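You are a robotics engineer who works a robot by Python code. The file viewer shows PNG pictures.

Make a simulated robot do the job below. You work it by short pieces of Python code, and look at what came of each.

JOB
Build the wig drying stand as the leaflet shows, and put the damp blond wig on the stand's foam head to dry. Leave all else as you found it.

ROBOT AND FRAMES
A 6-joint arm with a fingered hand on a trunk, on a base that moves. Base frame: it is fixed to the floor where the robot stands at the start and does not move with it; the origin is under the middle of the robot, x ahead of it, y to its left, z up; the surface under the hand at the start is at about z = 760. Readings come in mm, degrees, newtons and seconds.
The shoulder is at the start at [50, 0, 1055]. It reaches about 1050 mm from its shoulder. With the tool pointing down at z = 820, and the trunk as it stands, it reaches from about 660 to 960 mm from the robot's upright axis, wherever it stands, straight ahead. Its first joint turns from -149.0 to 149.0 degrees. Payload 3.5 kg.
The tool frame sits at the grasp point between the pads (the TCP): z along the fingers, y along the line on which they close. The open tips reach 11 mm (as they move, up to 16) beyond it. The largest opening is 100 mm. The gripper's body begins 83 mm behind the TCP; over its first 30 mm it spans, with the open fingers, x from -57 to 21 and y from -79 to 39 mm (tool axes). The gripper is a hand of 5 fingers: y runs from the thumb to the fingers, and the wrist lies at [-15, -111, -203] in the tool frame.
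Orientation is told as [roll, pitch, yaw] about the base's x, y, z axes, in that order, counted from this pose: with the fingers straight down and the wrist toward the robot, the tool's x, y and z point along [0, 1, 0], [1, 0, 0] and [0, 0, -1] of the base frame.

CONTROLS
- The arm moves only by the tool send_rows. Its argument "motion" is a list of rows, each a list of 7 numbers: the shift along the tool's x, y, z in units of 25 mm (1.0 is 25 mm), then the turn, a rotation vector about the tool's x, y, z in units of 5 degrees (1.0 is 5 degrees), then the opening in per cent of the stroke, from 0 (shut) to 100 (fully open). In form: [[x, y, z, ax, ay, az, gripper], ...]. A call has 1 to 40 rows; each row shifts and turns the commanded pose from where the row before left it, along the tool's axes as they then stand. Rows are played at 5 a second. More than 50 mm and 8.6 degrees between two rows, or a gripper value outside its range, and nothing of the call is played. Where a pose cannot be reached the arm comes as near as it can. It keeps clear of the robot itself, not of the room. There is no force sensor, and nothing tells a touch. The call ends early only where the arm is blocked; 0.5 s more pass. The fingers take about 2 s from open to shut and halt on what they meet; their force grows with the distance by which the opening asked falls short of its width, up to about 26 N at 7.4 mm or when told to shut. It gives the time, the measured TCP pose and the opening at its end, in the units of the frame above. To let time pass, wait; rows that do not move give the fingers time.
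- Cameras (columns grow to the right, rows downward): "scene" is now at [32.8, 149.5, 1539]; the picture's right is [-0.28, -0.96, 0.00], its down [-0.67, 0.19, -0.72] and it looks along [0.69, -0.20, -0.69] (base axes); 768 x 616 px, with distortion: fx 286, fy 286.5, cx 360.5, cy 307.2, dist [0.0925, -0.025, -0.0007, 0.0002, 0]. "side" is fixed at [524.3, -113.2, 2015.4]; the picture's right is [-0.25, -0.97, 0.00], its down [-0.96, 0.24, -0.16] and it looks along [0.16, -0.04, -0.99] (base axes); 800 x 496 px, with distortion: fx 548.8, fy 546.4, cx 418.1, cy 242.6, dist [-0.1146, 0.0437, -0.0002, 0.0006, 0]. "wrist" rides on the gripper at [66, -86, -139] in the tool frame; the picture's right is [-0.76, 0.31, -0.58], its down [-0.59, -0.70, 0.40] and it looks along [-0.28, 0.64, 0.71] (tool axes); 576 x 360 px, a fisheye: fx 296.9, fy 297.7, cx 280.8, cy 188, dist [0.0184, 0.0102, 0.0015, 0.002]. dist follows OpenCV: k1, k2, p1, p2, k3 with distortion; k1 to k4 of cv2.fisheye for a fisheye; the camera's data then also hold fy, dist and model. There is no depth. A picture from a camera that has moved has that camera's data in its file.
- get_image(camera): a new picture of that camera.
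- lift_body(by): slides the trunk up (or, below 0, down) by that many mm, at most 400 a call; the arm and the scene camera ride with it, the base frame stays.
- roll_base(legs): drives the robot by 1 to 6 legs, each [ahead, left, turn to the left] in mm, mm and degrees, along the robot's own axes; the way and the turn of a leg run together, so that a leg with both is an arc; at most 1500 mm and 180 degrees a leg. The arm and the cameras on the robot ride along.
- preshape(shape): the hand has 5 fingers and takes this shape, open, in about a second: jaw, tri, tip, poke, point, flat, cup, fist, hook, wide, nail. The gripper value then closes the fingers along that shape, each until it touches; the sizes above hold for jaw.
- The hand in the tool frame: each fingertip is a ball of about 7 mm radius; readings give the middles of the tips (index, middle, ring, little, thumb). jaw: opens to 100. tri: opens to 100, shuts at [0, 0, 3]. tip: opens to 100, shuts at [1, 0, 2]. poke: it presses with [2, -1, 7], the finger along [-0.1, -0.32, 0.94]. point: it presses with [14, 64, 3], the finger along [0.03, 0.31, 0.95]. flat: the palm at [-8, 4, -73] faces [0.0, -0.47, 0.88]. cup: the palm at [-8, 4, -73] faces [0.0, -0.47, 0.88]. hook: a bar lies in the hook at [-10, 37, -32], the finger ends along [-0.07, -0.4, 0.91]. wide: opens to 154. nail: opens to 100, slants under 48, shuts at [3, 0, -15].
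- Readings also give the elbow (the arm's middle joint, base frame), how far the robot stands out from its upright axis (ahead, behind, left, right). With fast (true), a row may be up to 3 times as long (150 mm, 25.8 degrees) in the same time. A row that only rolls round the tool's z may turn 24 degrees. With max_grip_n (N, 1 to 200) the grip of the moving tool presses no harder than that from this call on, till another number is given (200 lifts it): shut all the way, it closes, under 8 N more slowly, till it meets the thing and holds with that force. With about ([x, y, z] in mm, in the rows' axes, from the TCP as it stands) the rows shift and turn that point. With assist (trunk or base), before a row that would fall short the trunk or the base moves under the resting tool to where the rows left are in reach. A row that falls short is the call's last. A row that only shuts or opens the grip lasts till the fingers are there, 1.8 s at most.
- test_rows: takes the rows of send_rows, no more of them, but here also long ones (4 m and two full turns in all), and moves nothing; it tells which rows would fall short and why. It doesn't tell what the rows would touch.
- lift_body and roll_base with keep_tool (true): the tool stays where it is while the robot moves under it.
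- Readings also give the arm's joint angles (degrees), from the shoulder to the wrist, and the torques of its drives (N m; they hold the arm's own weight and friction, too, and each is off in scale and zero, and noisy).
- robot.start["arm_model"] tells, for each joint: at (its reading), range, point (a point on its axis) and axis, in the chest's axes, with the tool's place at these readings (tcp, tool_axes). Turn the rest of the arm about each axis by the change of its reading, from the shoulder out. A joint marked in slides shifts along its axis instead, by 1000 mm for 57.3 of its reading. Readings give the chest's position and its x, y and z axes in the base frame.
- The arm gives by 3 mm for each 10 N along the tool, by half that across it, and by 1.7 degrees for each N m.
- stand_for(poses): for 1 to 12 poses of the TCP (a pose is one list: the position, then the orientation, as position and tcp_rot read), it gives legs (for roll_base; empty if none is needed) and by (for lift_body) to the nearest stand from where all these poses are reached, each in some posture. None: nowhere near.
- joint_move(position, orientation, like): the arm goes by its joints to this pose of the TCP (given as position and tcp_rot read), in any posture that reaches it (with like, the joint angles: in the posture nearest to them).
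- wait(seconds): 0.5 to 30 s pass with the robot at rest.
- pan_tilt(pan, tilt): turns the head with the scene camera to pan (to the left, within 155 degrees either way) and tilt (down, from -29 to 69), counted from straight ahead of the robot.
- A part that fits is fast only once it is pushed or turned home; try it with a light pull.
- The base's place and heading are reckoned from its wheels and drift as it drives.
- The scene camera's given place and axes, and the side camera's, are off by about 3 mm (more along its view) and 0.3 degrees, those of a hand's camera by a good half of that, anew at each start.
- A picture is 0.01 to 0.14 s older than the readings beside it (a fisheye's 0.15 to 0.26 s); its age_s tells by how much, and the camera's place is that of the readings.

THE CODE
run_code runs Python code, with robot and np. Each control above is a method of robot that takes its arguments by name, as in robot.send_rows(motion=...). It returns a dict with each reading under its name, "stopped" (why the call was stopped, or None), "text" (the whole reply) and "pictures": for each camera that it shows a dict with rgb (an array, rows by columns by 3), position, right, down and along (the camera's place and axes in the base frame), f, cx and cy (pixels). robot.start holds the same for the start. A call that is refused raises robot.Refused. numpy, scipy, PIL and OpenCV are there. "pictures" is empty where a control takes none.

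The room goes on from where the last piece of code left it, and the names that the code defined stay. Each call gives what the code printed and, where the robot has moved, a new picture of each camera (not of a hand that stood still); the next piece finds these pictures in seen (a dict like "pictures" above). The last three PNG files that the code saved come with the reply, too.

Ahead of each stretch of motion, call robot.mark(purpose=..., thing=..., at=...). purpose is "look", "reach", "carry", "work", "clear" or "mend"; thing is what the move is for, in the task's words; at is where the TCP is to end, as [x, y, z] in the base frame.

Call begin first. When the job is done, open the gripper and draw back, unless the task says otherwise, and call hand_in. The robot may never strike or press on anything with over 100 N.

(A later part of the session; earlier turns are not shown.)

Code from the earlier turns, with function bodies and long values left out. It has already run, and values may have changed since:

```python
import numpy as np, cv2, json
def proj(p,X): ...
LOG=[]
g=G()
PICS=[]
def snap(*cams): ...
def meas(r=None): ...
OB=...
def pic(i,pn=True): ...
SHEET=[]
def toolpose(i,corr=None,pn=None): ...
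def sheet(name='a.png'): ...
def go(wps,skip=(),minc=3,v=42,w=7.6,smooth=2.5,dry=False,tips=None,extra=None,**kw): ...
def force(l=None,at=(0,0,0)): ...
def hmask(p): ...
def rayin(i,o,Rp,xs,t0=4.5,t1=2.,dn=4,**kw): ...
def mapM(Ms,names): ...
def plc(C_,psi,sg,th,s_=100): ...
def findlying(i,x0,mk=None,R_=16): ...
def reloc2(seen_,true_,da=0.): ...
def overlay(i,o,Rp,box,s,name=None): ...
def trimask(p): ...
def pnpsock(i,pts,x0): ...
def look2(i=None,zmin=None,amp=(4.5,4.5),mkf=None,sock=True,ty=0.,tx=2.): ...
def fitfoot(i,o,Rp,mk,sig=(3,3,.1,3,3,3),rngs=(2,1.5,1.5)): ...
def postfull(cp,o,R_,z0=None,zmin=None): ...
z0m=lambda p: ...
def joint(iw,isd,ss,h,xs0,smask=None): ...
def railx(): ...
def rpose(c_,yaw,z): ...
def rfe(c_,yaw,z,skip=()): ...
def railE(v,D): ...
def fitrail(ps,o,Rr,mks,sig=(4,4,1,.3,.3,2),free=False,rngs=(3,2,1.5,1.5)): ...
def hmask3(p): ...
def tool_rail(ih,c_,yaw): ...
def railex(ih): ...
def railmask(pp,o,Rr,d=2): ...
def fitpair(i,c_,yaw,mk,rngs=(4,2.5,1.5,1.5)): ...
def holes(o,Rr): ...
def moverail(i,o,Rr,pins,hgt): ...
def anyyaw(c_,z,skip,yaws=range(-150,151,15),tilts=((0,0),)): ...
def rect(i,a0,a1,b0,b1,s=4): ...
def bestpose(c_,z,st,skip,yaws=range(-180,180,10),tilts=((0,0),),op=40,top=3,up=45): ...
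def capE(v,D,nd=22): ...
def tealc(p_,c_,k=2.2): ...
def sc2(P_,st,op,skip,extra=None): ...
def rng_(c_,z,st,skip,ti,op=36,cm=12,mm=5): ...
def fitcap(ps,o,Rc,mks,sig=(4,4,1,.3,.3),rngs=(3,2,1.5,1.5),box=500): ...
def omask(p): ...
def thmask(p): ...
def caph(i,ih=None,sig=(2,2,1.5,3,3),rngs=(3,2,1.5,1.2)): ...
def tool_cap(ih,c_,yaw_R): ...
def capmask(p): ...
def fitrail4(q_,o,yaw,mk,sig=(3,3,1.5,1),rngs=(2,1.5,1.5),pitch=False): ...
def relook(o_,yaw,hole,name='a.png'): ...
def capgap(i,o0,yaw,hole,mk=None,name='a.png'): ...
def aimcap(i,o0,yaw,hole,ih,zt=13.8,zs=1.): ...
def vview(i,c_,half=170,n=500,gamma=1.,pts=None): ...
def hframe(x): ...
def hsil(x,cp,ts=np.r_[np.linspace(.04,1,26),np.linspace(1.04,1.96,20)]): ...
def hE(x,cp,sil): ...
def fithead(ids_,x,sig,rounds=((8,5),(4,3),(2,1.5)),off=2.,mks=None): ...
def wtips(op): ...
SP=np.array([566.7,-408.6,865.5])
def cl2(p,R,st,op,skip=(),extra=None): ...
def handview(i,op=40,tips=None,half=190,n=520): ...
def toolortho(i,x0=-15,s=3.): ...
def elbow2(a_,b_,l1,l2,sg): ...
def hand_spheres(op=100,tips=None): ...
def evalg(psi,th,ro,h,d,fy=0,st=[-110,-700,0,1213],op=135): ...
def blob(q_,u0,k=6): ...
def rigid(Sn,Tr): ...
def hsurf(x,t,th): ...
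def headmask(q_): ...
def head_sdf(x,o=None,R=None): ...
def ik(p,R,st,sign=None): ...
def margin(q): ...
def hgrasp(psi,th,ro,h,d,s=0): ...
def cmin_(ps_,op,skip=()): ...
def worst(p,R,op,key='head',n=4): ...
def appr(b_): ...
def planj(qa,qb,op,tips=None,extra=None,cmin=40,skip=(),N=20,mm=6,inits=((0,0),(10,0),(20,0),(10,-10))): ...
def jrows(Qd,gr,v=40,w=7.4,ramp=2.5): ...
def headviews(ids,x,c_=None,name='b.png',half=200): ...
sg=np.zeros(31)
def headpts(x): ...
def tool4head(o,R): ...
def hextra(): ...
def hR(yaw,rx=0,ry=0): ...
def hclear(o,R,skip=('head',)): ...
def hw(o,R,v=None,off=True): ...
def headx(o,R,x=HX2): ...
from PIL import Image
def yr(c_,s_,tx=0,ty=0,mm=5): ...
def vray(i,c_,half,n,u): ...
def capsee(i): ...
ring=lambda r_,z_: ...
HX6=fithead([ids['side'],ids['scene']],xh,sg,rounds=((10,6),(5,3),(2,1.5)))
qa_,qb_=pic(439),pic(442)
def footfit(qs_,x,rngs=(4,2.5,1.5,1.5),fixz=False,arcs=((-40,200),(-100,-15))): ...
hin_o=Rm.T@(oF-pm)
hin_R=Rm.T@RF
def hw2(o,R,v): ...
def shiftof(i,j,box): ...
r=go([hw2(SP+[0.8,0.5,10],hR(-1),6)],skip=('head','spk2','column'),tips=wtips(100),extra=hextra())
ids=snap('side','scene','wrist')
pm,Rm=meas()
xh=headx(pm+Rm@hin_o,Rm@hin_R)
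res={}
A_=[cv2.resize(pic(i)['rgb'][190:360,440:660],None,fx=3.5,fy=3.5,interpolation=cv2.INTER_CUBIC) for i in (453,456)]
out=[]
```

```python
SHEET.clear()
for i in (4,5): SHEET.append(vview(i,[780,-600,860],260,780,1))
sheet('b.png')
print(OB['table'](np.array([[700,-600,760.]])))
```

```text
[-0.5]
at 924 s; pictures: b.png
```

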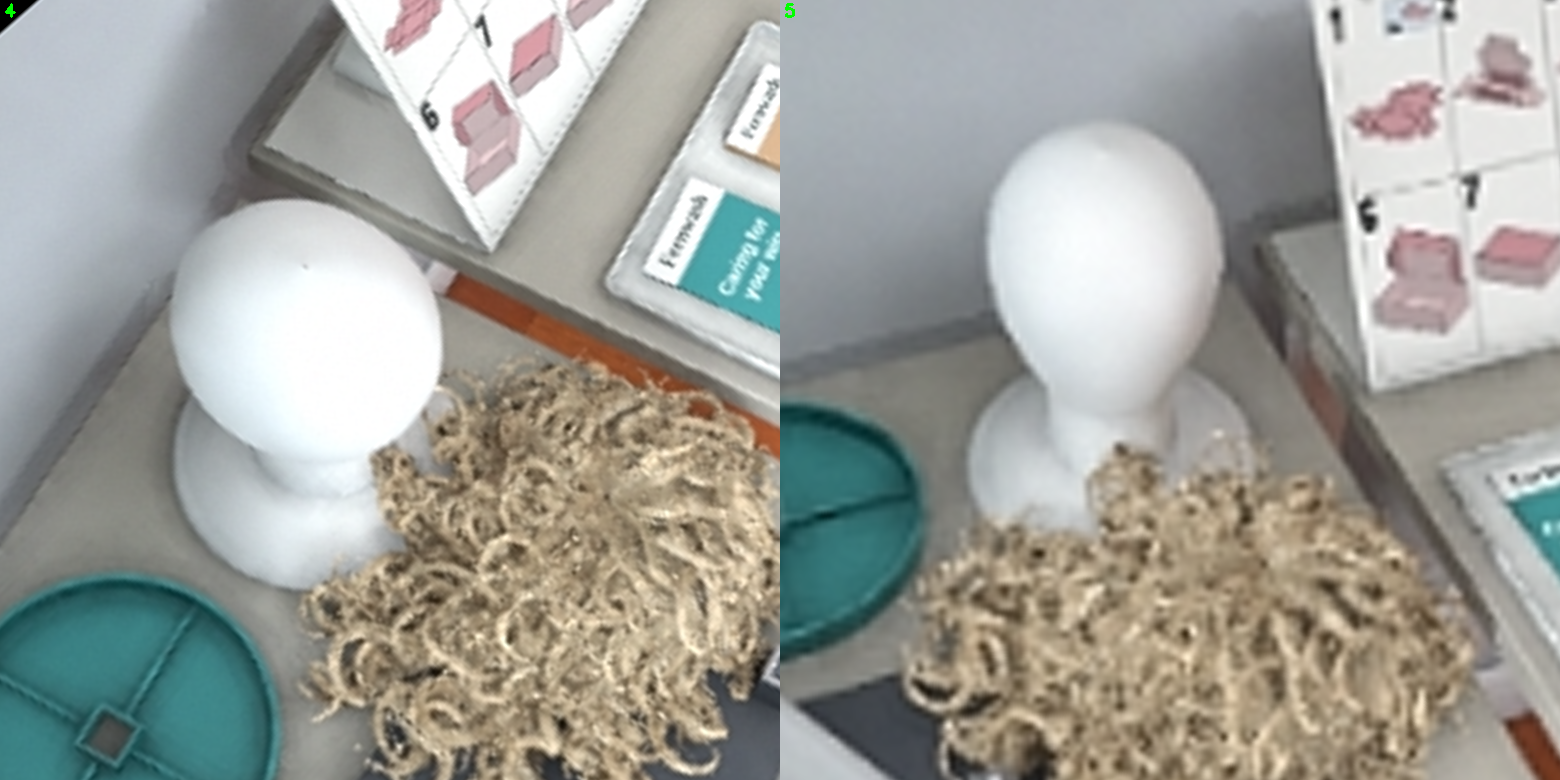

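```python
def hm2(q_):
    rgb=q_['rgb'].astype(float); m=((rgb[...,0]-rgb[...,2])>32).astype(np.uint8); return np.maximum(cv2.dilate(m,np.ones((7,7),np.uint8)),(headmask(q_)>0).astype(np.uint8))
cp,d=vray(4,[780,-600,860],260,780,(305,266)); X=cp+d*(1034-cp[2])/d[2]; print(X)
for a_,b_ in ((4,5),(8,9)):
  for yw in (-28,152):
    x_=HX6.copy(); x_[:6]=[X[0],X[1],761,0,0,yw]; s3=sg.copy(); s3[3:5]=0; s3[5]=15
    xf=fithead([a_,b_],x_,s3,rounds=((8,5),(4,3),(2,1.5)),off=1.,mks=[hm2(pic(a_)),hm2(pic(b_))])
headviews({'side':8,'scene':9},xf)
```

```text
[ 822.21 -574.1  1034.  ]
[ 829.06 -576.09  754.4     0.      0.     -2.87  105.04   32.63  273.25    1.     46.54   42.24   47.77   66.79   80.81   87.86   87.71   46.33   46.2
   43.43   51.65   64.08   72.93   74.51   -6.23   -5.6     0.83   11.11   10.19    5.15    0.27] rms 0.44 n 172 
 sd [2.7 0.9 1.4 1.1] 
 off [-3.5 -1.   3.5  1. ]
[ 830.45 -577.22  752.35    0.      0.    169.9   105.04   32.63  273.25    1.     46.54   42.24   47.77   66.79   80.81   87.86   87.71   46.33   46.2
   43.43   51.65   64.08   72.93   74.51   -6.23   -5.6     0.83   11.11   10.19    5.15    0.27] rms 0.52 n 149 
 sd [1.1 0.8 1.1 1.4] 
 off [-4.7 -0.9  4.7  0.9]
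[ 826.09 -575.78  756.96    0.      0.     -2.38  105.04   32.63  273.25    1.     46.54   42.24   47.77   66.79   80.81   87.86   87.71   46.33   46.2
   43.43   51.65   64.08   72.93   74.51   -6.23   -5.6     0.83   11.11   10.19    5.15    0.27] rms 0.52 n 163 
 sd [1.9 0.9 1.4 1.2] 
 off [-1.1 -0.3  1.1  0.3]
[ 827.82 -576.4   755.55    0.      0.    176.03  105.04   32.63  273.25    1.     46.54   42.24   47.77   66.79   80.81   87.86   87.71   46.33   46.2
   43.43   51.65   64.08   72.93   74.51   -6.23   -5.6     0.83   11.11   10.19    5.15    0.27] rms 0.60 n 163 
 sd [1.4 0.9 1.2 1.4] 
 off [-1.7 -0.1  1.7  0.1]
at 924 s; pictures: b.png
```

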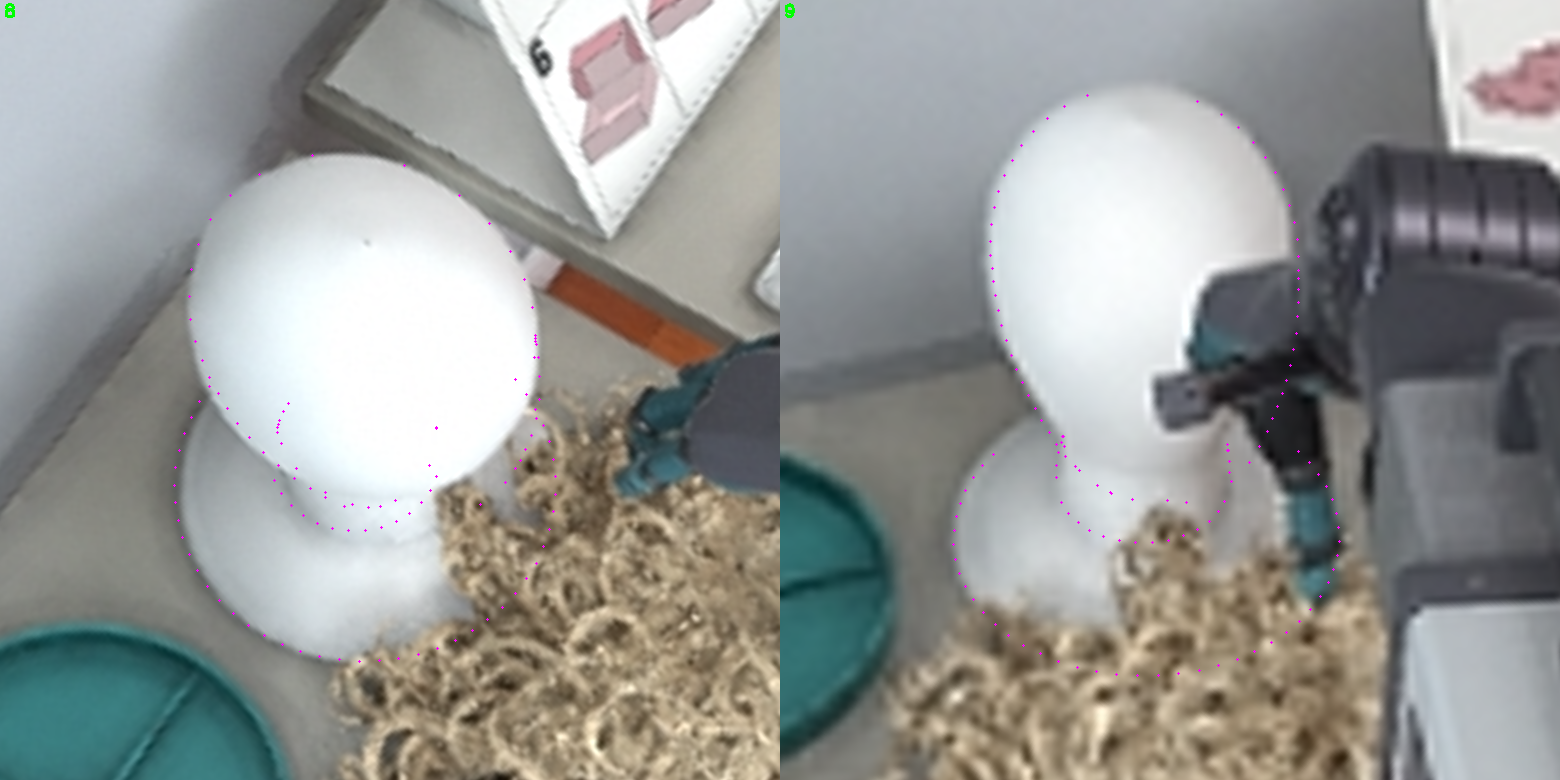

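```python
robot.mark(purpose='work',thing='foam head',at=[565,-418,922])
r=go([hw2(SP+[0,0.3,0],hR(-1),5),hw2(SP+[-1.5,-0.3,-19],hR(-1),4)],skip=('head','spk2','column'),tips=wtips(100),extra=hextra(),max_grip_n=24); print(r['fingertips'])
ids=snap('side','scene','wrist')
for j in (448,451,454,457,ids['scene']): print(j,'head',shiftof(448,j,(82,342,150,385)),'cap',shiftof(448,j,(215,358,240,385)),shiftof(448,j,(65,455,92,480)))
x_=HX6.copy(); x_[:6]=[567,-408,866,0,0,-1]
x_=fithead([ids['side'],ids['scene']],x_,sg,rounds=((8,5),(4,3),(2,1.5)),off=0.3)
```

```text
rows 11 margin 28.4 jump 1 qmin [-59.  66.   0.   7.  88.  47.   2.] qmax [-58.  69.   0.   8.  90.  47.   6.] {'tray': 47, 'sockets': 64, 'postFL': 66, 'postBL': 66, 'postBR': 66, 'postFR': 44, 'railR': 30, 'railL': 49, 'capFR': 44}
t 926.7 at [ 561.6 -420.4  927. ] err [-3.  -1.7  8.8] rerr [-0.09 -0.84  0.18] w 85.3 F [-1.6 -2.3 28.8] t6 -0.55
[[8.5, 46.1, 2.8], [-10.8, 42.5, 4.0], [-25.5, 39.0, 1.6], [-37.5, 40.0, -14.8], [11.1, -56.9, 3.2]]
pics {'side': 459, 'scene': 460, 'wrist': 461}
448 head [-0.  0.] cap [-0. -0.] [-0.  0.]
451 head [0.82 0.4 ] cap [-0.05  0.11] [ 0.21 -0.15]
454 head [0.68 0.35] cap [-0.13  0.09] [ 0.22 -0.16]
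457 head [-4.25 -0.07] cap [0.23 0.05] [ 0.22 -0.1 ]
460 head [-0.27  0.97] cap [-0.37  0.35] [ 0.13 -0.05]
[ 568.03 -406.58  865.76    0.2    -0.02    0.79  105.04   32.63  273.25    1.     46.54   42.24   47.77   66.79   80.81   87.86   87.71   46.33   46.2
   43.43   51.65   64.08   72.93   74.51   -6.23   -5.6     0.83   11.11   10.19    5.15    0.27] rms 0.51 n 184 
 sd [0.3 0.3 0.5 0.1 0.1 1. ] 
 off [-0.6 -1.7  0.6  1.7]
at 927 s; pictures: scene, wrist, side
```

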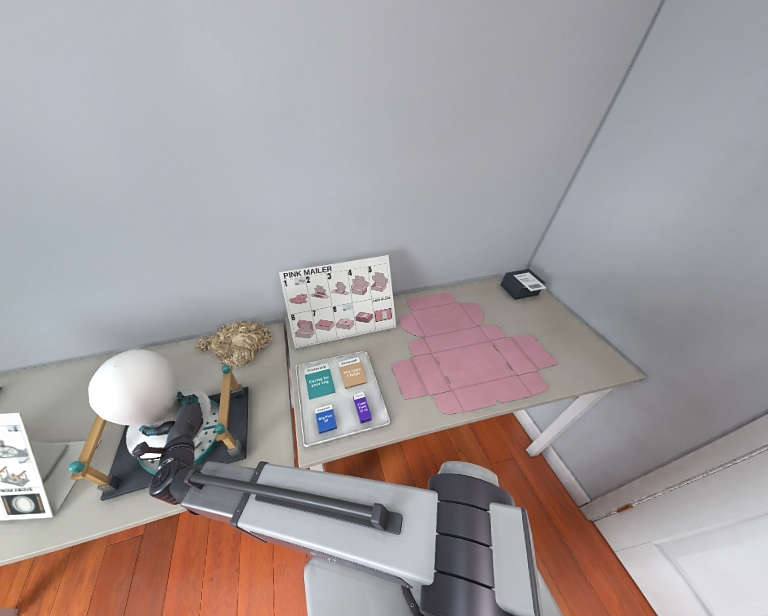

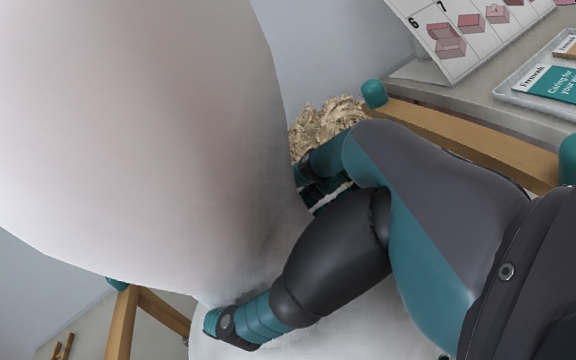

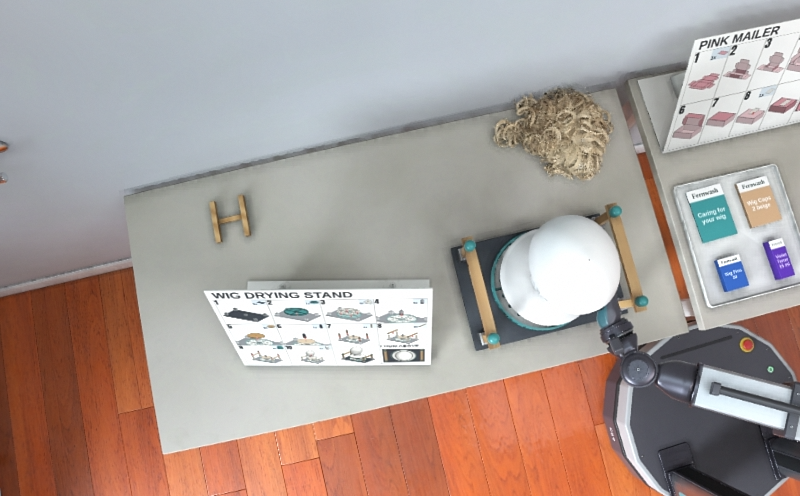

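```python
for j in (447,450,453,456,459): print(j,'head top',shiftof(453,j,(560,210,628,275)),'foot',shiftof(453,j,(497,255,515,300)),'capFL',shiftof(453,j,(480,328,505,352)),'capBR',shiftof(453,j,(606,200,628,222)),'capFR',shiftof(453,j,(632,290,654,312)))
for j in (448,451,454,457,460): print(j,'head',shiftof(454,j,(82,342,150,385)),'capBR',shiftof(454,j,(215,358,240,385)),'capFL',shiftof(454,j,(65,455,92,480)),'wig',shiftof(454,j,(195,320,275,360)),'leaflet',shiftof(454,j,(0,410,50,520)))
q_=pic(453); print(np.ravel(proj(q_,np.array([[567,-408,1100.]])))-np.ravel(proj(q_,np.array([[567,-408,1101.]]))))
q_=pic(454); print(np.ravel(proj(q_,np.array([[567,-408,1100.]])))-np.ravel(proj(q_,np.array([[567,-408,1101.]]))))
```

```text
447 head top [ 0.22 -0.48] foot [ 0.1  -0.02] capFL [-0.02 -0.  ] capBR [-0.    0.01] capFR [ 0.31 -0.06]
450 head top [0.1  0.05] foot [ 0.08 -0.  ] capFL [-0.01  0.  ] capBR [ 0.02 -0.01] capFR [ 0.06 -0.05]
453 head top [0. 0.] foot [-0. -0.] capFL [0. 0.] capBR [-0. -0.] capFR [-0. -0.]
456 head top [-1.65  0.91] foot [ 0.18 -0.04] capFL [0.01 0.01] capBR [-0.    0.01] capFR [ 0.35 -0.1 ]
459 head top [-0.24  0.32] foot [-0.53  0.16] capFL [ 0.   -0.02] capBR [-0.06 -0.01] capFR [-0.27  0.14]
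448 head [-0.45 -0.64] capBR [ 0.17 -0.02] capFL [-0.18  0.18] wig [ 0.03 -0.09] leaflet [-0.37  0.24]
451 head [0.15 0.05] capBR [0.07 0.11] capFL [-0.02  0.03] wig [ 0.09 -0.12] leaflet [-0.12  0.05]
454 head [-0.  0.] capBR [-0.  0.] capFL [ 0. -0.] wig [-0. -0.] leaflet [0. 0.]
457 head [-4.68 -0.6 ] capBR [0.17 0.17] capFL [0.   0.05] wig [ 0.08 -0.02] leaflet [-0.29  0.09]
460 head [-0.6   0.29] capBR [-0.25  0.32] capFL [-0.09  0.11] wig [-0.25  0.22] leaflet [0.01 0.18]
[-0.17  0.07]
[0.25 0.24]
at 927 s; pictures: none, as the robot has not moved
```

```python
robot.mark(purpose='work',thing='foam head',at=[565,-418,945])
r=go([hw2(SP+[-0.5,-0.5,9],hR(-1),6)],skip=('head','spk2','column'),tips=wtips(100),extra=hextra()); print(r['fingertips'])
ids=snap('side','scene','wrist')
j=ids['side']; print(j,'head top',shiftof(453,j,(560,210,628,275)),'foot',shiftof(453,j,(497,255,515,300)),'capFL',shiftof(453,j,(480,328,505,352)),'capBR',shiftof(453,j,(606,200,628,222)))
x_=HX6.copy(); x_[:6]=[567,-408,869,0,0,-1]
x_=fithead([ids['side'],ids['scene']],x_,sg,rounds=((8,5),(4,3),(2,1.5)),off=0.3)
```

```text
rows 9 margin 28.6 jump 1 qmin [-59.  67.   0.   7.  88.  47.   2.] qmax [-58.  69.   0.   8.  91.  47.   5.] {'tray': 48, 'sockets': 65, 'postFL': 66, 'postBL': 68, 'postBR': 65, 'postFR': 44, 'railR': 30, 'railL': 50, 'capFR': 44}
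t 928.7 at [ 564.2 -419.1  945.1] err [-1.3 -0.3 -1.1] rerr [0.11 0.31 0.06] w 84.9 F [-4.8 -3.2 -3.6] t6 0.2
[[4.5, 44.9, 3.1], [-13.6, 42.6, 4.2], [-27.5, 39.2, 0.4], [-39.7, 39.4, -14.1], [6.5, -57.2, 3.0]]
pics {'side': 462, 'scene': 463, 'wrist': 464}
462 head top [ 0.02 -0.96] foot [ 0.56 -0.17] capFL [ 0.03 -0.02] capBR [0.   0.03]
[ 567.2  -407.73  879.08   -1.14    0.99    1.56  105.04   32.63  273.25    1.     46.54   42.24   47.77   66.79   80.81   87.86   87.71   46.33   46.2
   43.43   51.65   64.08   72.93   74.51   -6.23   -5.6     0.83   11.11   10.19    5.15    0.27] rms 0.50 n 186 
 sd [0.3 0.3 0.4 0.1 0.1 0.8] 
 off [-0.3 -0.9  0.3  0.9]
at 929 s; pictures: scene, wrist, side
```

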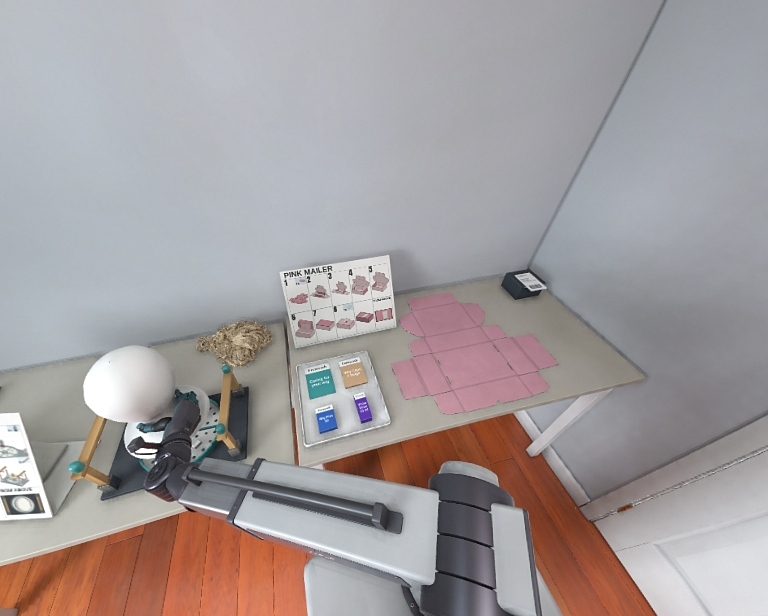

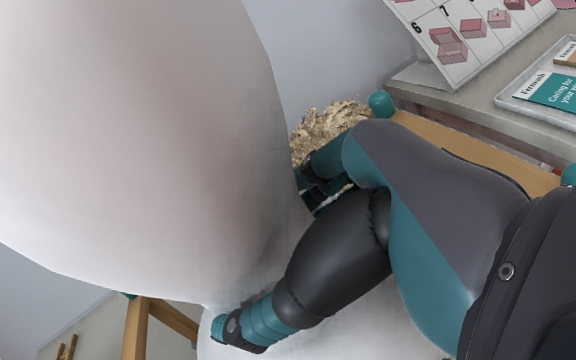

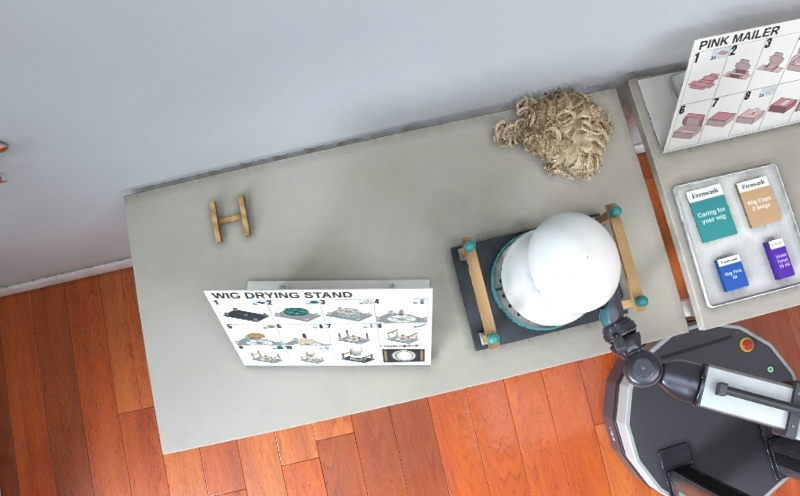

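```python
for i in range(3,34):
    if PICS[i]['cam'] in('wrist',):
        p,R=toolpose(i); print(i,np.round(p),np.round(R[:,0],2),np.round(R[:,2],2))
print([(l['time_s'],np.round(l['position']).tolist(),l['gripper_width']) for l in LOG[:14]])
SHEET.clear()
for i in (12,13,18,19,15,21): SHEET.append(vview(i,[740,-620,900],300,520,1))
Image.fromarray(np.vstack([np.hstack(SHEET[:3]),np.hstack(SHEET[3:])])).save('b.png')
Image.fromarray(np.vstack([np.hstack([PICS[i]['rgb'] for i in r_]) for r_ in ((7,10,11),(14,16,17),(20,22,24))])).save('c.png')
```

```text
3 [ 564.  -46. 1219.] [ 0.  1. -0.] [ 0. -0. -1.]
6 [ 592. -323. 1060.] [ 0.  1. -0.] [ 0. -0. -1.]
7 [ 614. -555. 1000.] [0. 1. 0.] [ 0. -0. -1.]
10 [ 604. -591.  850.] [1. 0. 0.] [ 0.  0. -1.]
11 [ 604. -590.  825.] [1. 0. 0.] [ 0.  0. -1.]
14 [ 603. -589.  807.] [1. 0. 0.] [ 0.  0. -1.]
16 [ 603. -592.  798.] [1. 0. 0.] [ 0.  0. -1.]
17 [ 600. -596.  898.] [1. 0. 0.] [-0.  0. -1.]
20 [ 615. -601.  924.] [1. 0. 0.] [-0.  0. -1.]
22 [ 619. -616.  945.] [1. 0. 0.] [-0.  0. -1.]
24 [ 566. -591.  861.] [1. 0. 0.] [ 0.  0. -1.]
27 [ 549. -574.  845.] [1. 0. 0.] [ 0.  0. -1.]
29 [ 533. -561.  838.] [1. 0. 0.] [ 0.  0. -1.]
31 [ 523. -558.  832.] [1. 0. 0.] [ 0.  0. -1.]
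33 [ 512. -552.  831.] [1. 0. 0.] [ 0.  0. -1.]
[(8.4, [589.0, -331.0, 1060.0], 99.8), (10.6, [611.0, -563.0, 1000.0], 99.8), (14.7, [602.0, -599.0, 850.0], 99.8), (16.0, [601.0, -598.0, 825.0], 99.8), (17.3, [600.0, -598.0, 807.0], 99.8), (18.4, [600.0, -600.0, 798.0], 49.5), (19.6, [600.0, -600.0, 798.0], 21.1), (22.2, [598.0, -604.0, 898.0], 10.3), (24.7, [612.0, -609.0, 924.0], 10.2), (27.5, [617.0, -624.0, 945.0], 10.2), (32.9, [564.0, -599.0, 861.0], 10.2), (34.6, [547.0, -582.0, 845.0], 10.2), (36.5, [530.0, -570.0, 838.0], 10.2), (37.8, [520.0, -566.0, 832.0], 10.2)]
at 929 s; pictures: b.png, c.png
```

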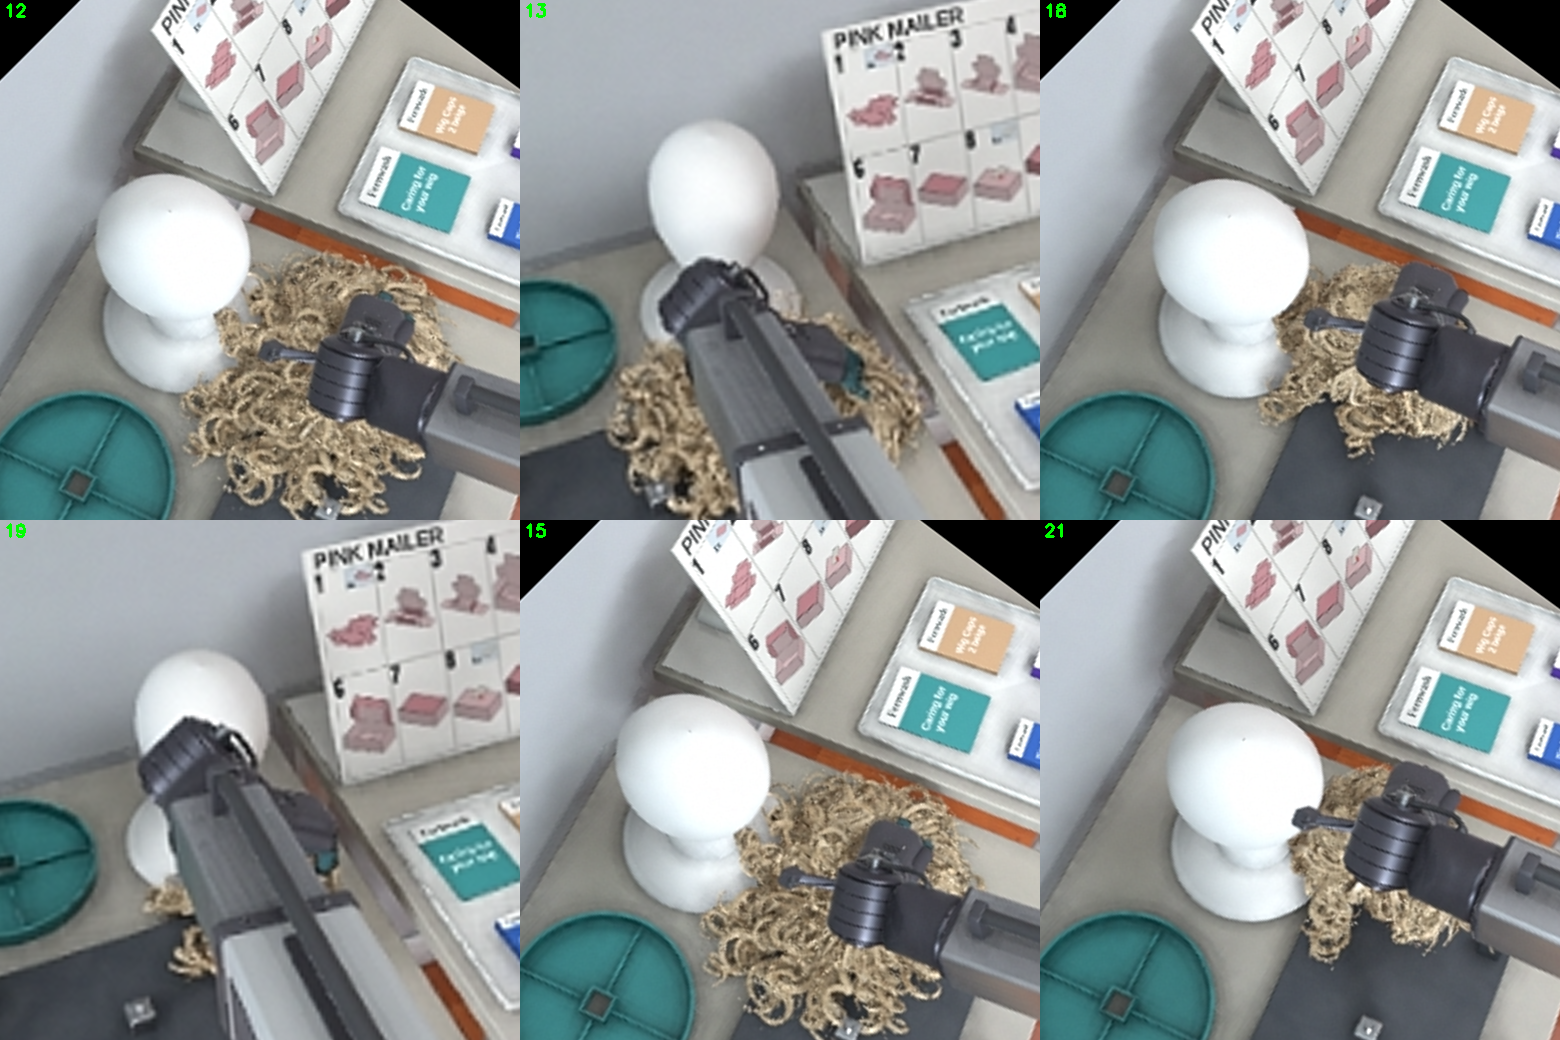

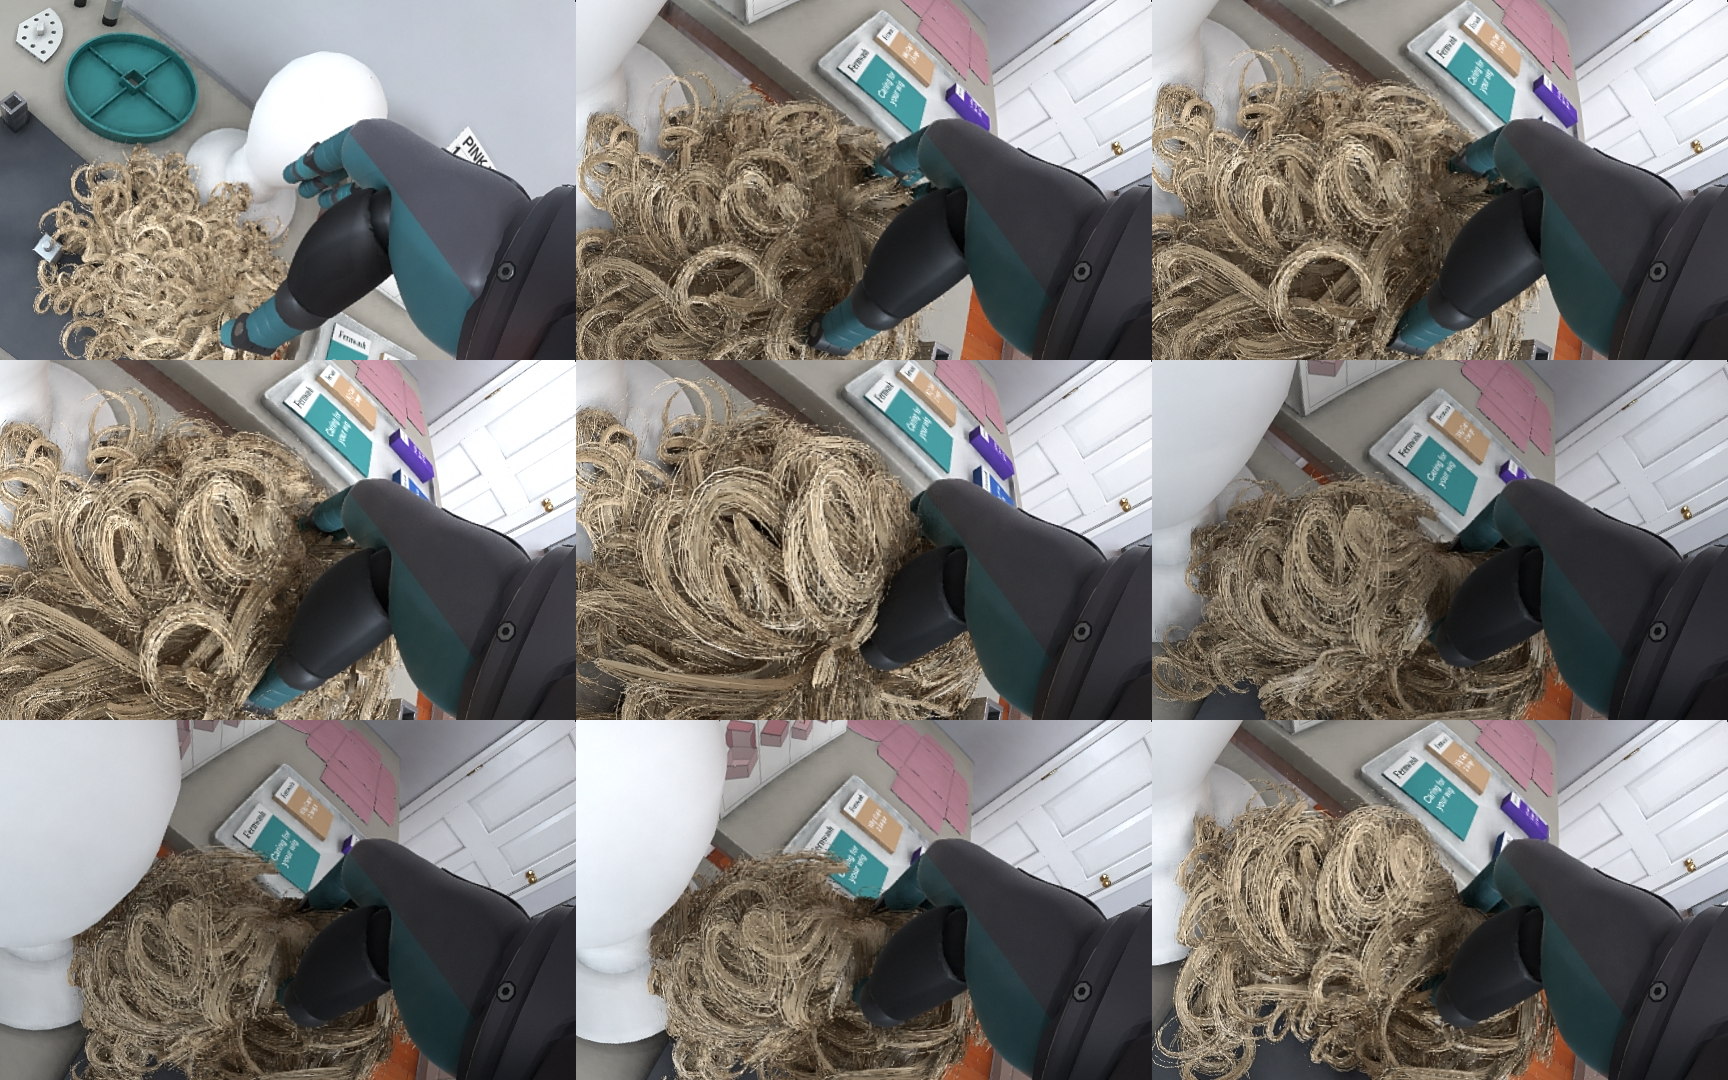

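```python
for i in range(34,75):
    if PICS[i]['cam'] in('wrist',):
        p,R=toolpose(i); print(i,PICS[i]['stand'],np.round(p),np.round(R[:,0],2),np.round(R[:,2],2))
    else: print(i,PICS[i]['cam'],end='; ')
print([(l['time_s'],np.round(l['position']).tolist(),l['gripper_width']) for l in LOG[14:34]])
```

```text
34 side; 35 1 [ 504. -549.  832.] [1. 0. 0.] [ 0.  0. -1.]
36 side; 37 1 [ 497. -545.  833.] [1. 0. 0.] [ 0.  0. -1.]
38 side; 39 1 [ 497. -545.  833.] [1. 0. 0.] [ 0.  0. -1.]
40 side; 41 scene; 42 1 [ 486. -587.  834.] [1. 0. 0.] [ 0.  0. -1.]
43 side; 44 1 [ 482. -628.  829.] [1. 0. 0.] [ 0.  0. -1.]
45 side; 46 1 [ 481. -634.  800.] [1. 0. 0.] [ 0.  0. -1.]
47 side; 48 1 [ 472. -632.  796.] [1. 0. 0.] [ 0.  0. -1.]
49 side; 50 1 [ 467. -631.  796.] [1. 0. 0.] [ 0.  0. -1.]
51 side; 52 1 [ 460. -631.  797.] [1. 0. 0.] [ 0.  0. -1.]
53 side; 54 1 [ 453. -631.  795.] [1. 0. 0.] [ 0.  0. -1.]
55 side; 56 1 [ 447. -631.  796.] [1. 0. 0.] [ 0.  0. -1.]
57 side; 58 1 [ 444. -631.  797.] [1. 0. 0.] [ 0.  0. -1.]
59 side; 60 1 [ 444. -631.  797.] [1. 0. 0.] [ 0.  0. -1.]
61 side; 62 scene; 63 1 [ 437. -635.  811.] [ 0.99 -0.16  0.  ] [ 0.  0. -1.]
64 side; 65 1 [ 426. -639.  820.] [ 0.93 -0.37  0.  ] [ 0.  0. -1.]
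66 side; 67 1 [ 412. -644.  829.] [ 0.83 -0.56  0.  ] [ 0.  0. -1.]
68 side; 69 1 [ 519. -670.  975.] [ 0.65 -0.76 -0.  ] [-0.  0. -1.]
70 side; 71 scene; 72 1 [ 887. -546.  951.] [ 0.5   0.87 -0.  ] [ 0.33 -0.19 -0.93]
73 side; 74 scene; [(39.1, [509.0, -560.0, 831.0], 10.1), (40.3, [502.0, -558.0, 832.0], 10.1), (41.3, [494.0, -553.0, 833.0], 10.1), (43.8, [484.0, -595.0, 834.0], 9.7), (45.8, [480.0, -636.0, 829.0], 9.6), (47.4, [478.0, -643.0, 800.0], 9.6), (48.8, [469.0, -640.0, 796.0], 9.6), (49.9, [464.0, -640.0, 796.0], 9.6), (51.0, [457.0, -640.0, 797.0], 9.6), (52.4, [450.0, -640.0, 795.0], 9.6), (53.5, [445.0, -639.0, 796.0], 9.5), (54.6, [441.0, -640.0, 797.0], 9.4), (56.1, [435.0, -644.0, 811.0], 9.2), (57.8, [423.0, -647.0, 820.0], 6.7), (60.1, [409.0, -653.0, 829.0], 6.1), (62.9, [516.0, -679.0, 975.0], 6.1), (70.5, [884.0, -554.0, 951.0], 4.9), (74.5, [877.0, -581.0, 830.0], 4.9), (76.0, [877.0, -581.0, 831.0], 60.1), (78.5, [832.0, -474.0, 960.0], 70.7)]
at 929 s; pictures: none, as the robot has not moved
```

```python
SHEET.clear()
for i,c_ in ((70,[519,-670,900]),(71,[519,-670,900]),(73,[887,-546,880]),(74,[887,-546,880])): SHEET.append(vview(i,c_,220,700,0.9))
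Image.fromarray(np.vstack([np.hstack(SHEET[:2]),np.hstack(SHEET[2:])])).save('b.png')
print([(i,PICS[i]['cam']) for i in range(74,84)])
Image.fromarray(np.vstack([np.hstack([cv2.resize(PICS[i]['rgb'],None,fx=1.4,fy=1.4) for i in r_]) for r_ in ((69,72),tuple([i for i in range(75,90) if PICS[i]['cam']=='wrist'][:2]))])).save('c.png')
```

```text
[(74, 'scene'), (75, 'wrist'), (76, 'side'), (77, 'wrist'), (78, 'side'), (79, 'scene'), (80, 'wrist'), (81, 'side'), (82, 'scene'), (83, 'wrist')]
at 929 s; pictures: b.png, c.png
```

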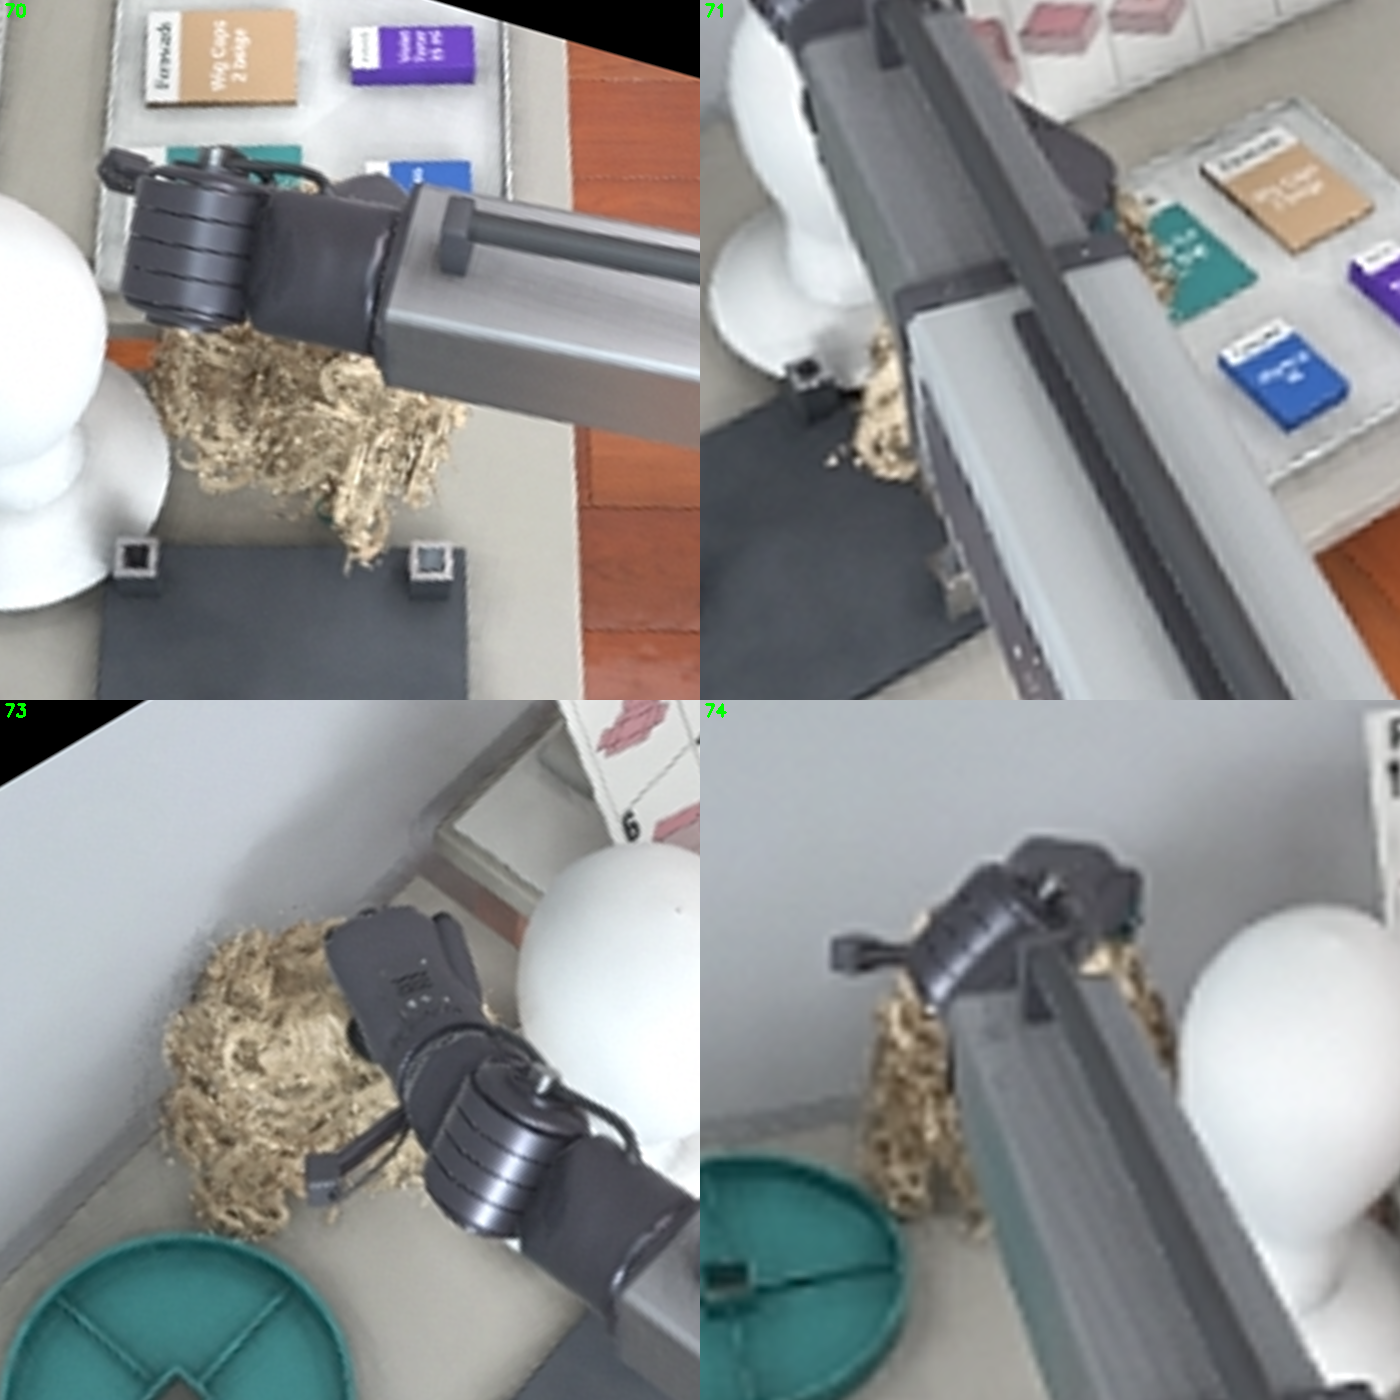

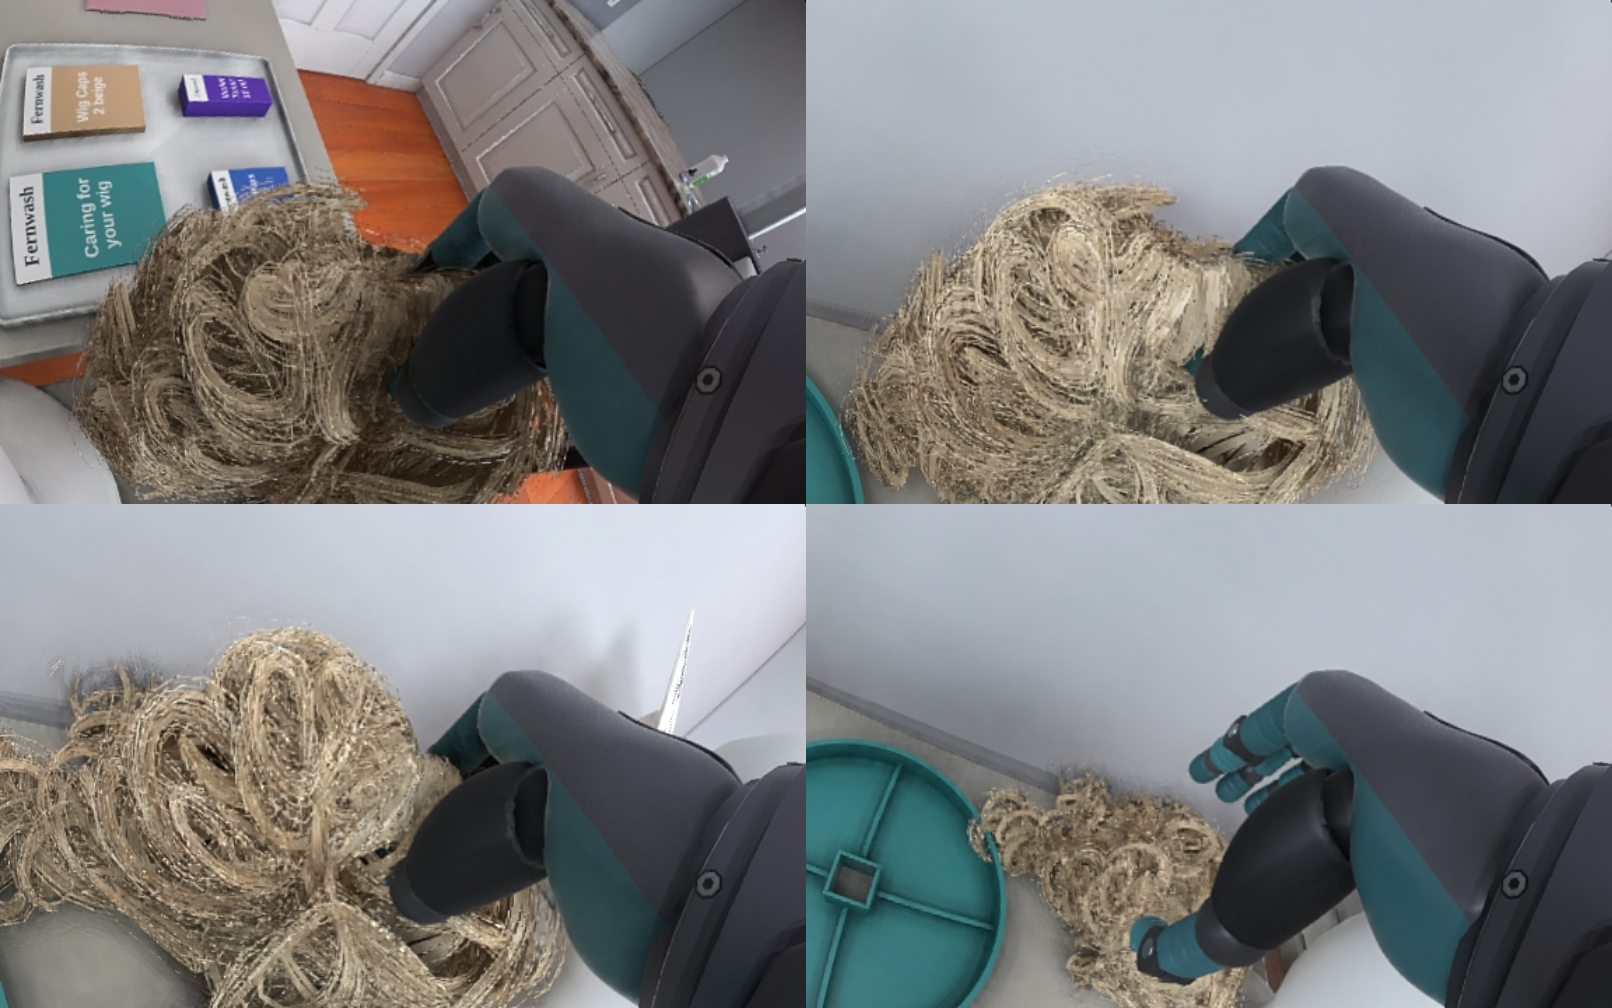

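```python
cW=np.array([865,-575,810.]); out=[]
N_=max(PICS)+1 if isinstance(PICS,dict) else len(PICS)
for i in range(77,N_):
    if PICS[i]['cam']!='wrist': continue
    q_=pic(i); v=cW-np.array(q_['position']); d=np.linalg.norm(v)
    if v@np.array(q_['along'])/d<0.5 or d>520: continue
    u=np.ravel(proj(q_,cW[None]))
    if 20<u[0]<330 and 20<u[1]<340: out.append((i,round(d),u.round().tolist(),np.round(v/d,2).tolist()))
for o in out: print(o)
```

```text
(77, 360, [266.0, 296.0], [0.33, -0.58, -0.75])
(277, 429, [163.0, 273.0], [0.65, -0.27, -0.71])
(279, 405, [151.0, 259.0], [0.7, -0.26, -0.66])
(280, 405, [151.0, 259.0], [0.7, -0.26, -0.66])
(281, 397, [147.0, 265.0], [0.69, -0.25, -0.67])
(282, 376, [132.0, 250.0], [0.73, -0.27, -0.63])
(283, 376, [132.0, 250.0], [0.73, -0.27, -0.63])
(286, 379, [131.0, 252.0], [0.73, -0.27, -0.63])
(287, 369, [127.0, 246.0], [0.74, -0.28, -0.62])
(288, 349, [112.0, 230.0], [0.78, -0.29, -0.56])
(289, 348, [109.0, 227.0], [0.79, -0.29, -0.54])
(290, 349, [111.0, 229.0], [0.78, -0.29, -0.56])
(291, 351, [112.0, 232.0], [0.77, -0.29, -0.56])
(292, 372, [130.0, 250.0], [0.73, -0.27, -0.63])
(293, 349, [108.0, 228.0], [0.79, -0.29, -0.54])
(294, 348, [108.0, 228.0], [0.78, -0.29, -0.55])
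(295, 350, [110.0, 232.0], [0.78, -0.28, -0.56])
(296, 337, [64.0, 180.0], [0.56, -0.3, -0.77])
(297, 335, [66.0, 177.0], [0.57, -0.32, -0.76])
(298, 337, [66.0, 176.0], [0.56, -0.32, -0.76])
(299, 342, [67.0, 181.0], [0.56, -0.31, -0.77])
(300, 342, [67.0, 181.0], [0.56, -0.31, -0.77])
(301, 338, [66.0, 179.0], [0.56, -0.31, -0.77])
(302, 343, [67.0, 182.0], [0.55, -0.31, -0.77])
(303, 322, [59.0, 169.0], [0.59, -0.32, -0.74])
(304, 323, [59.0, 170.0], [0.59, -0.31, -0.74])
(305, 328, [62.0, 171.0], [0.58, -0.32, -0.75])
(364, 432, [76.0, 109.0], [0.39, -0.5, -0.77])
(389, 520, [247.0, 47.0], [0.3, -0.81, -0.51])
(390, 518, [249.0, 45.0], [0.3, -0.81, -0.5])
(417, 416, [182.0, 326.0], [0.88, 0.28, -0.37])
(420, 296, [201.0, 296.0], [0.91, 0.17, -0.37])
(423, 293, [203.0, 297.0], [0.91, 0.16, -0.38])
(428, 293, [203.0, 297.0], [0.91, 0.16, -0.38])
(431, 293, [204.0, 298.0], [0.91, 0.17, -0.38])
at 929 s; pictures: none, as the robot has not moved
```

```python
SHEET.clear()
for i in (277,289,303,364,462,463): SHEET.append(vview(i,cW,170,600,0.9))
Image.fromarray(np.vstack([np.hstack(SHEET[:3]),np.hstack(SHEET[3:])])).save('b.png')
```

```text
at 929 s; pictures: b.png
```

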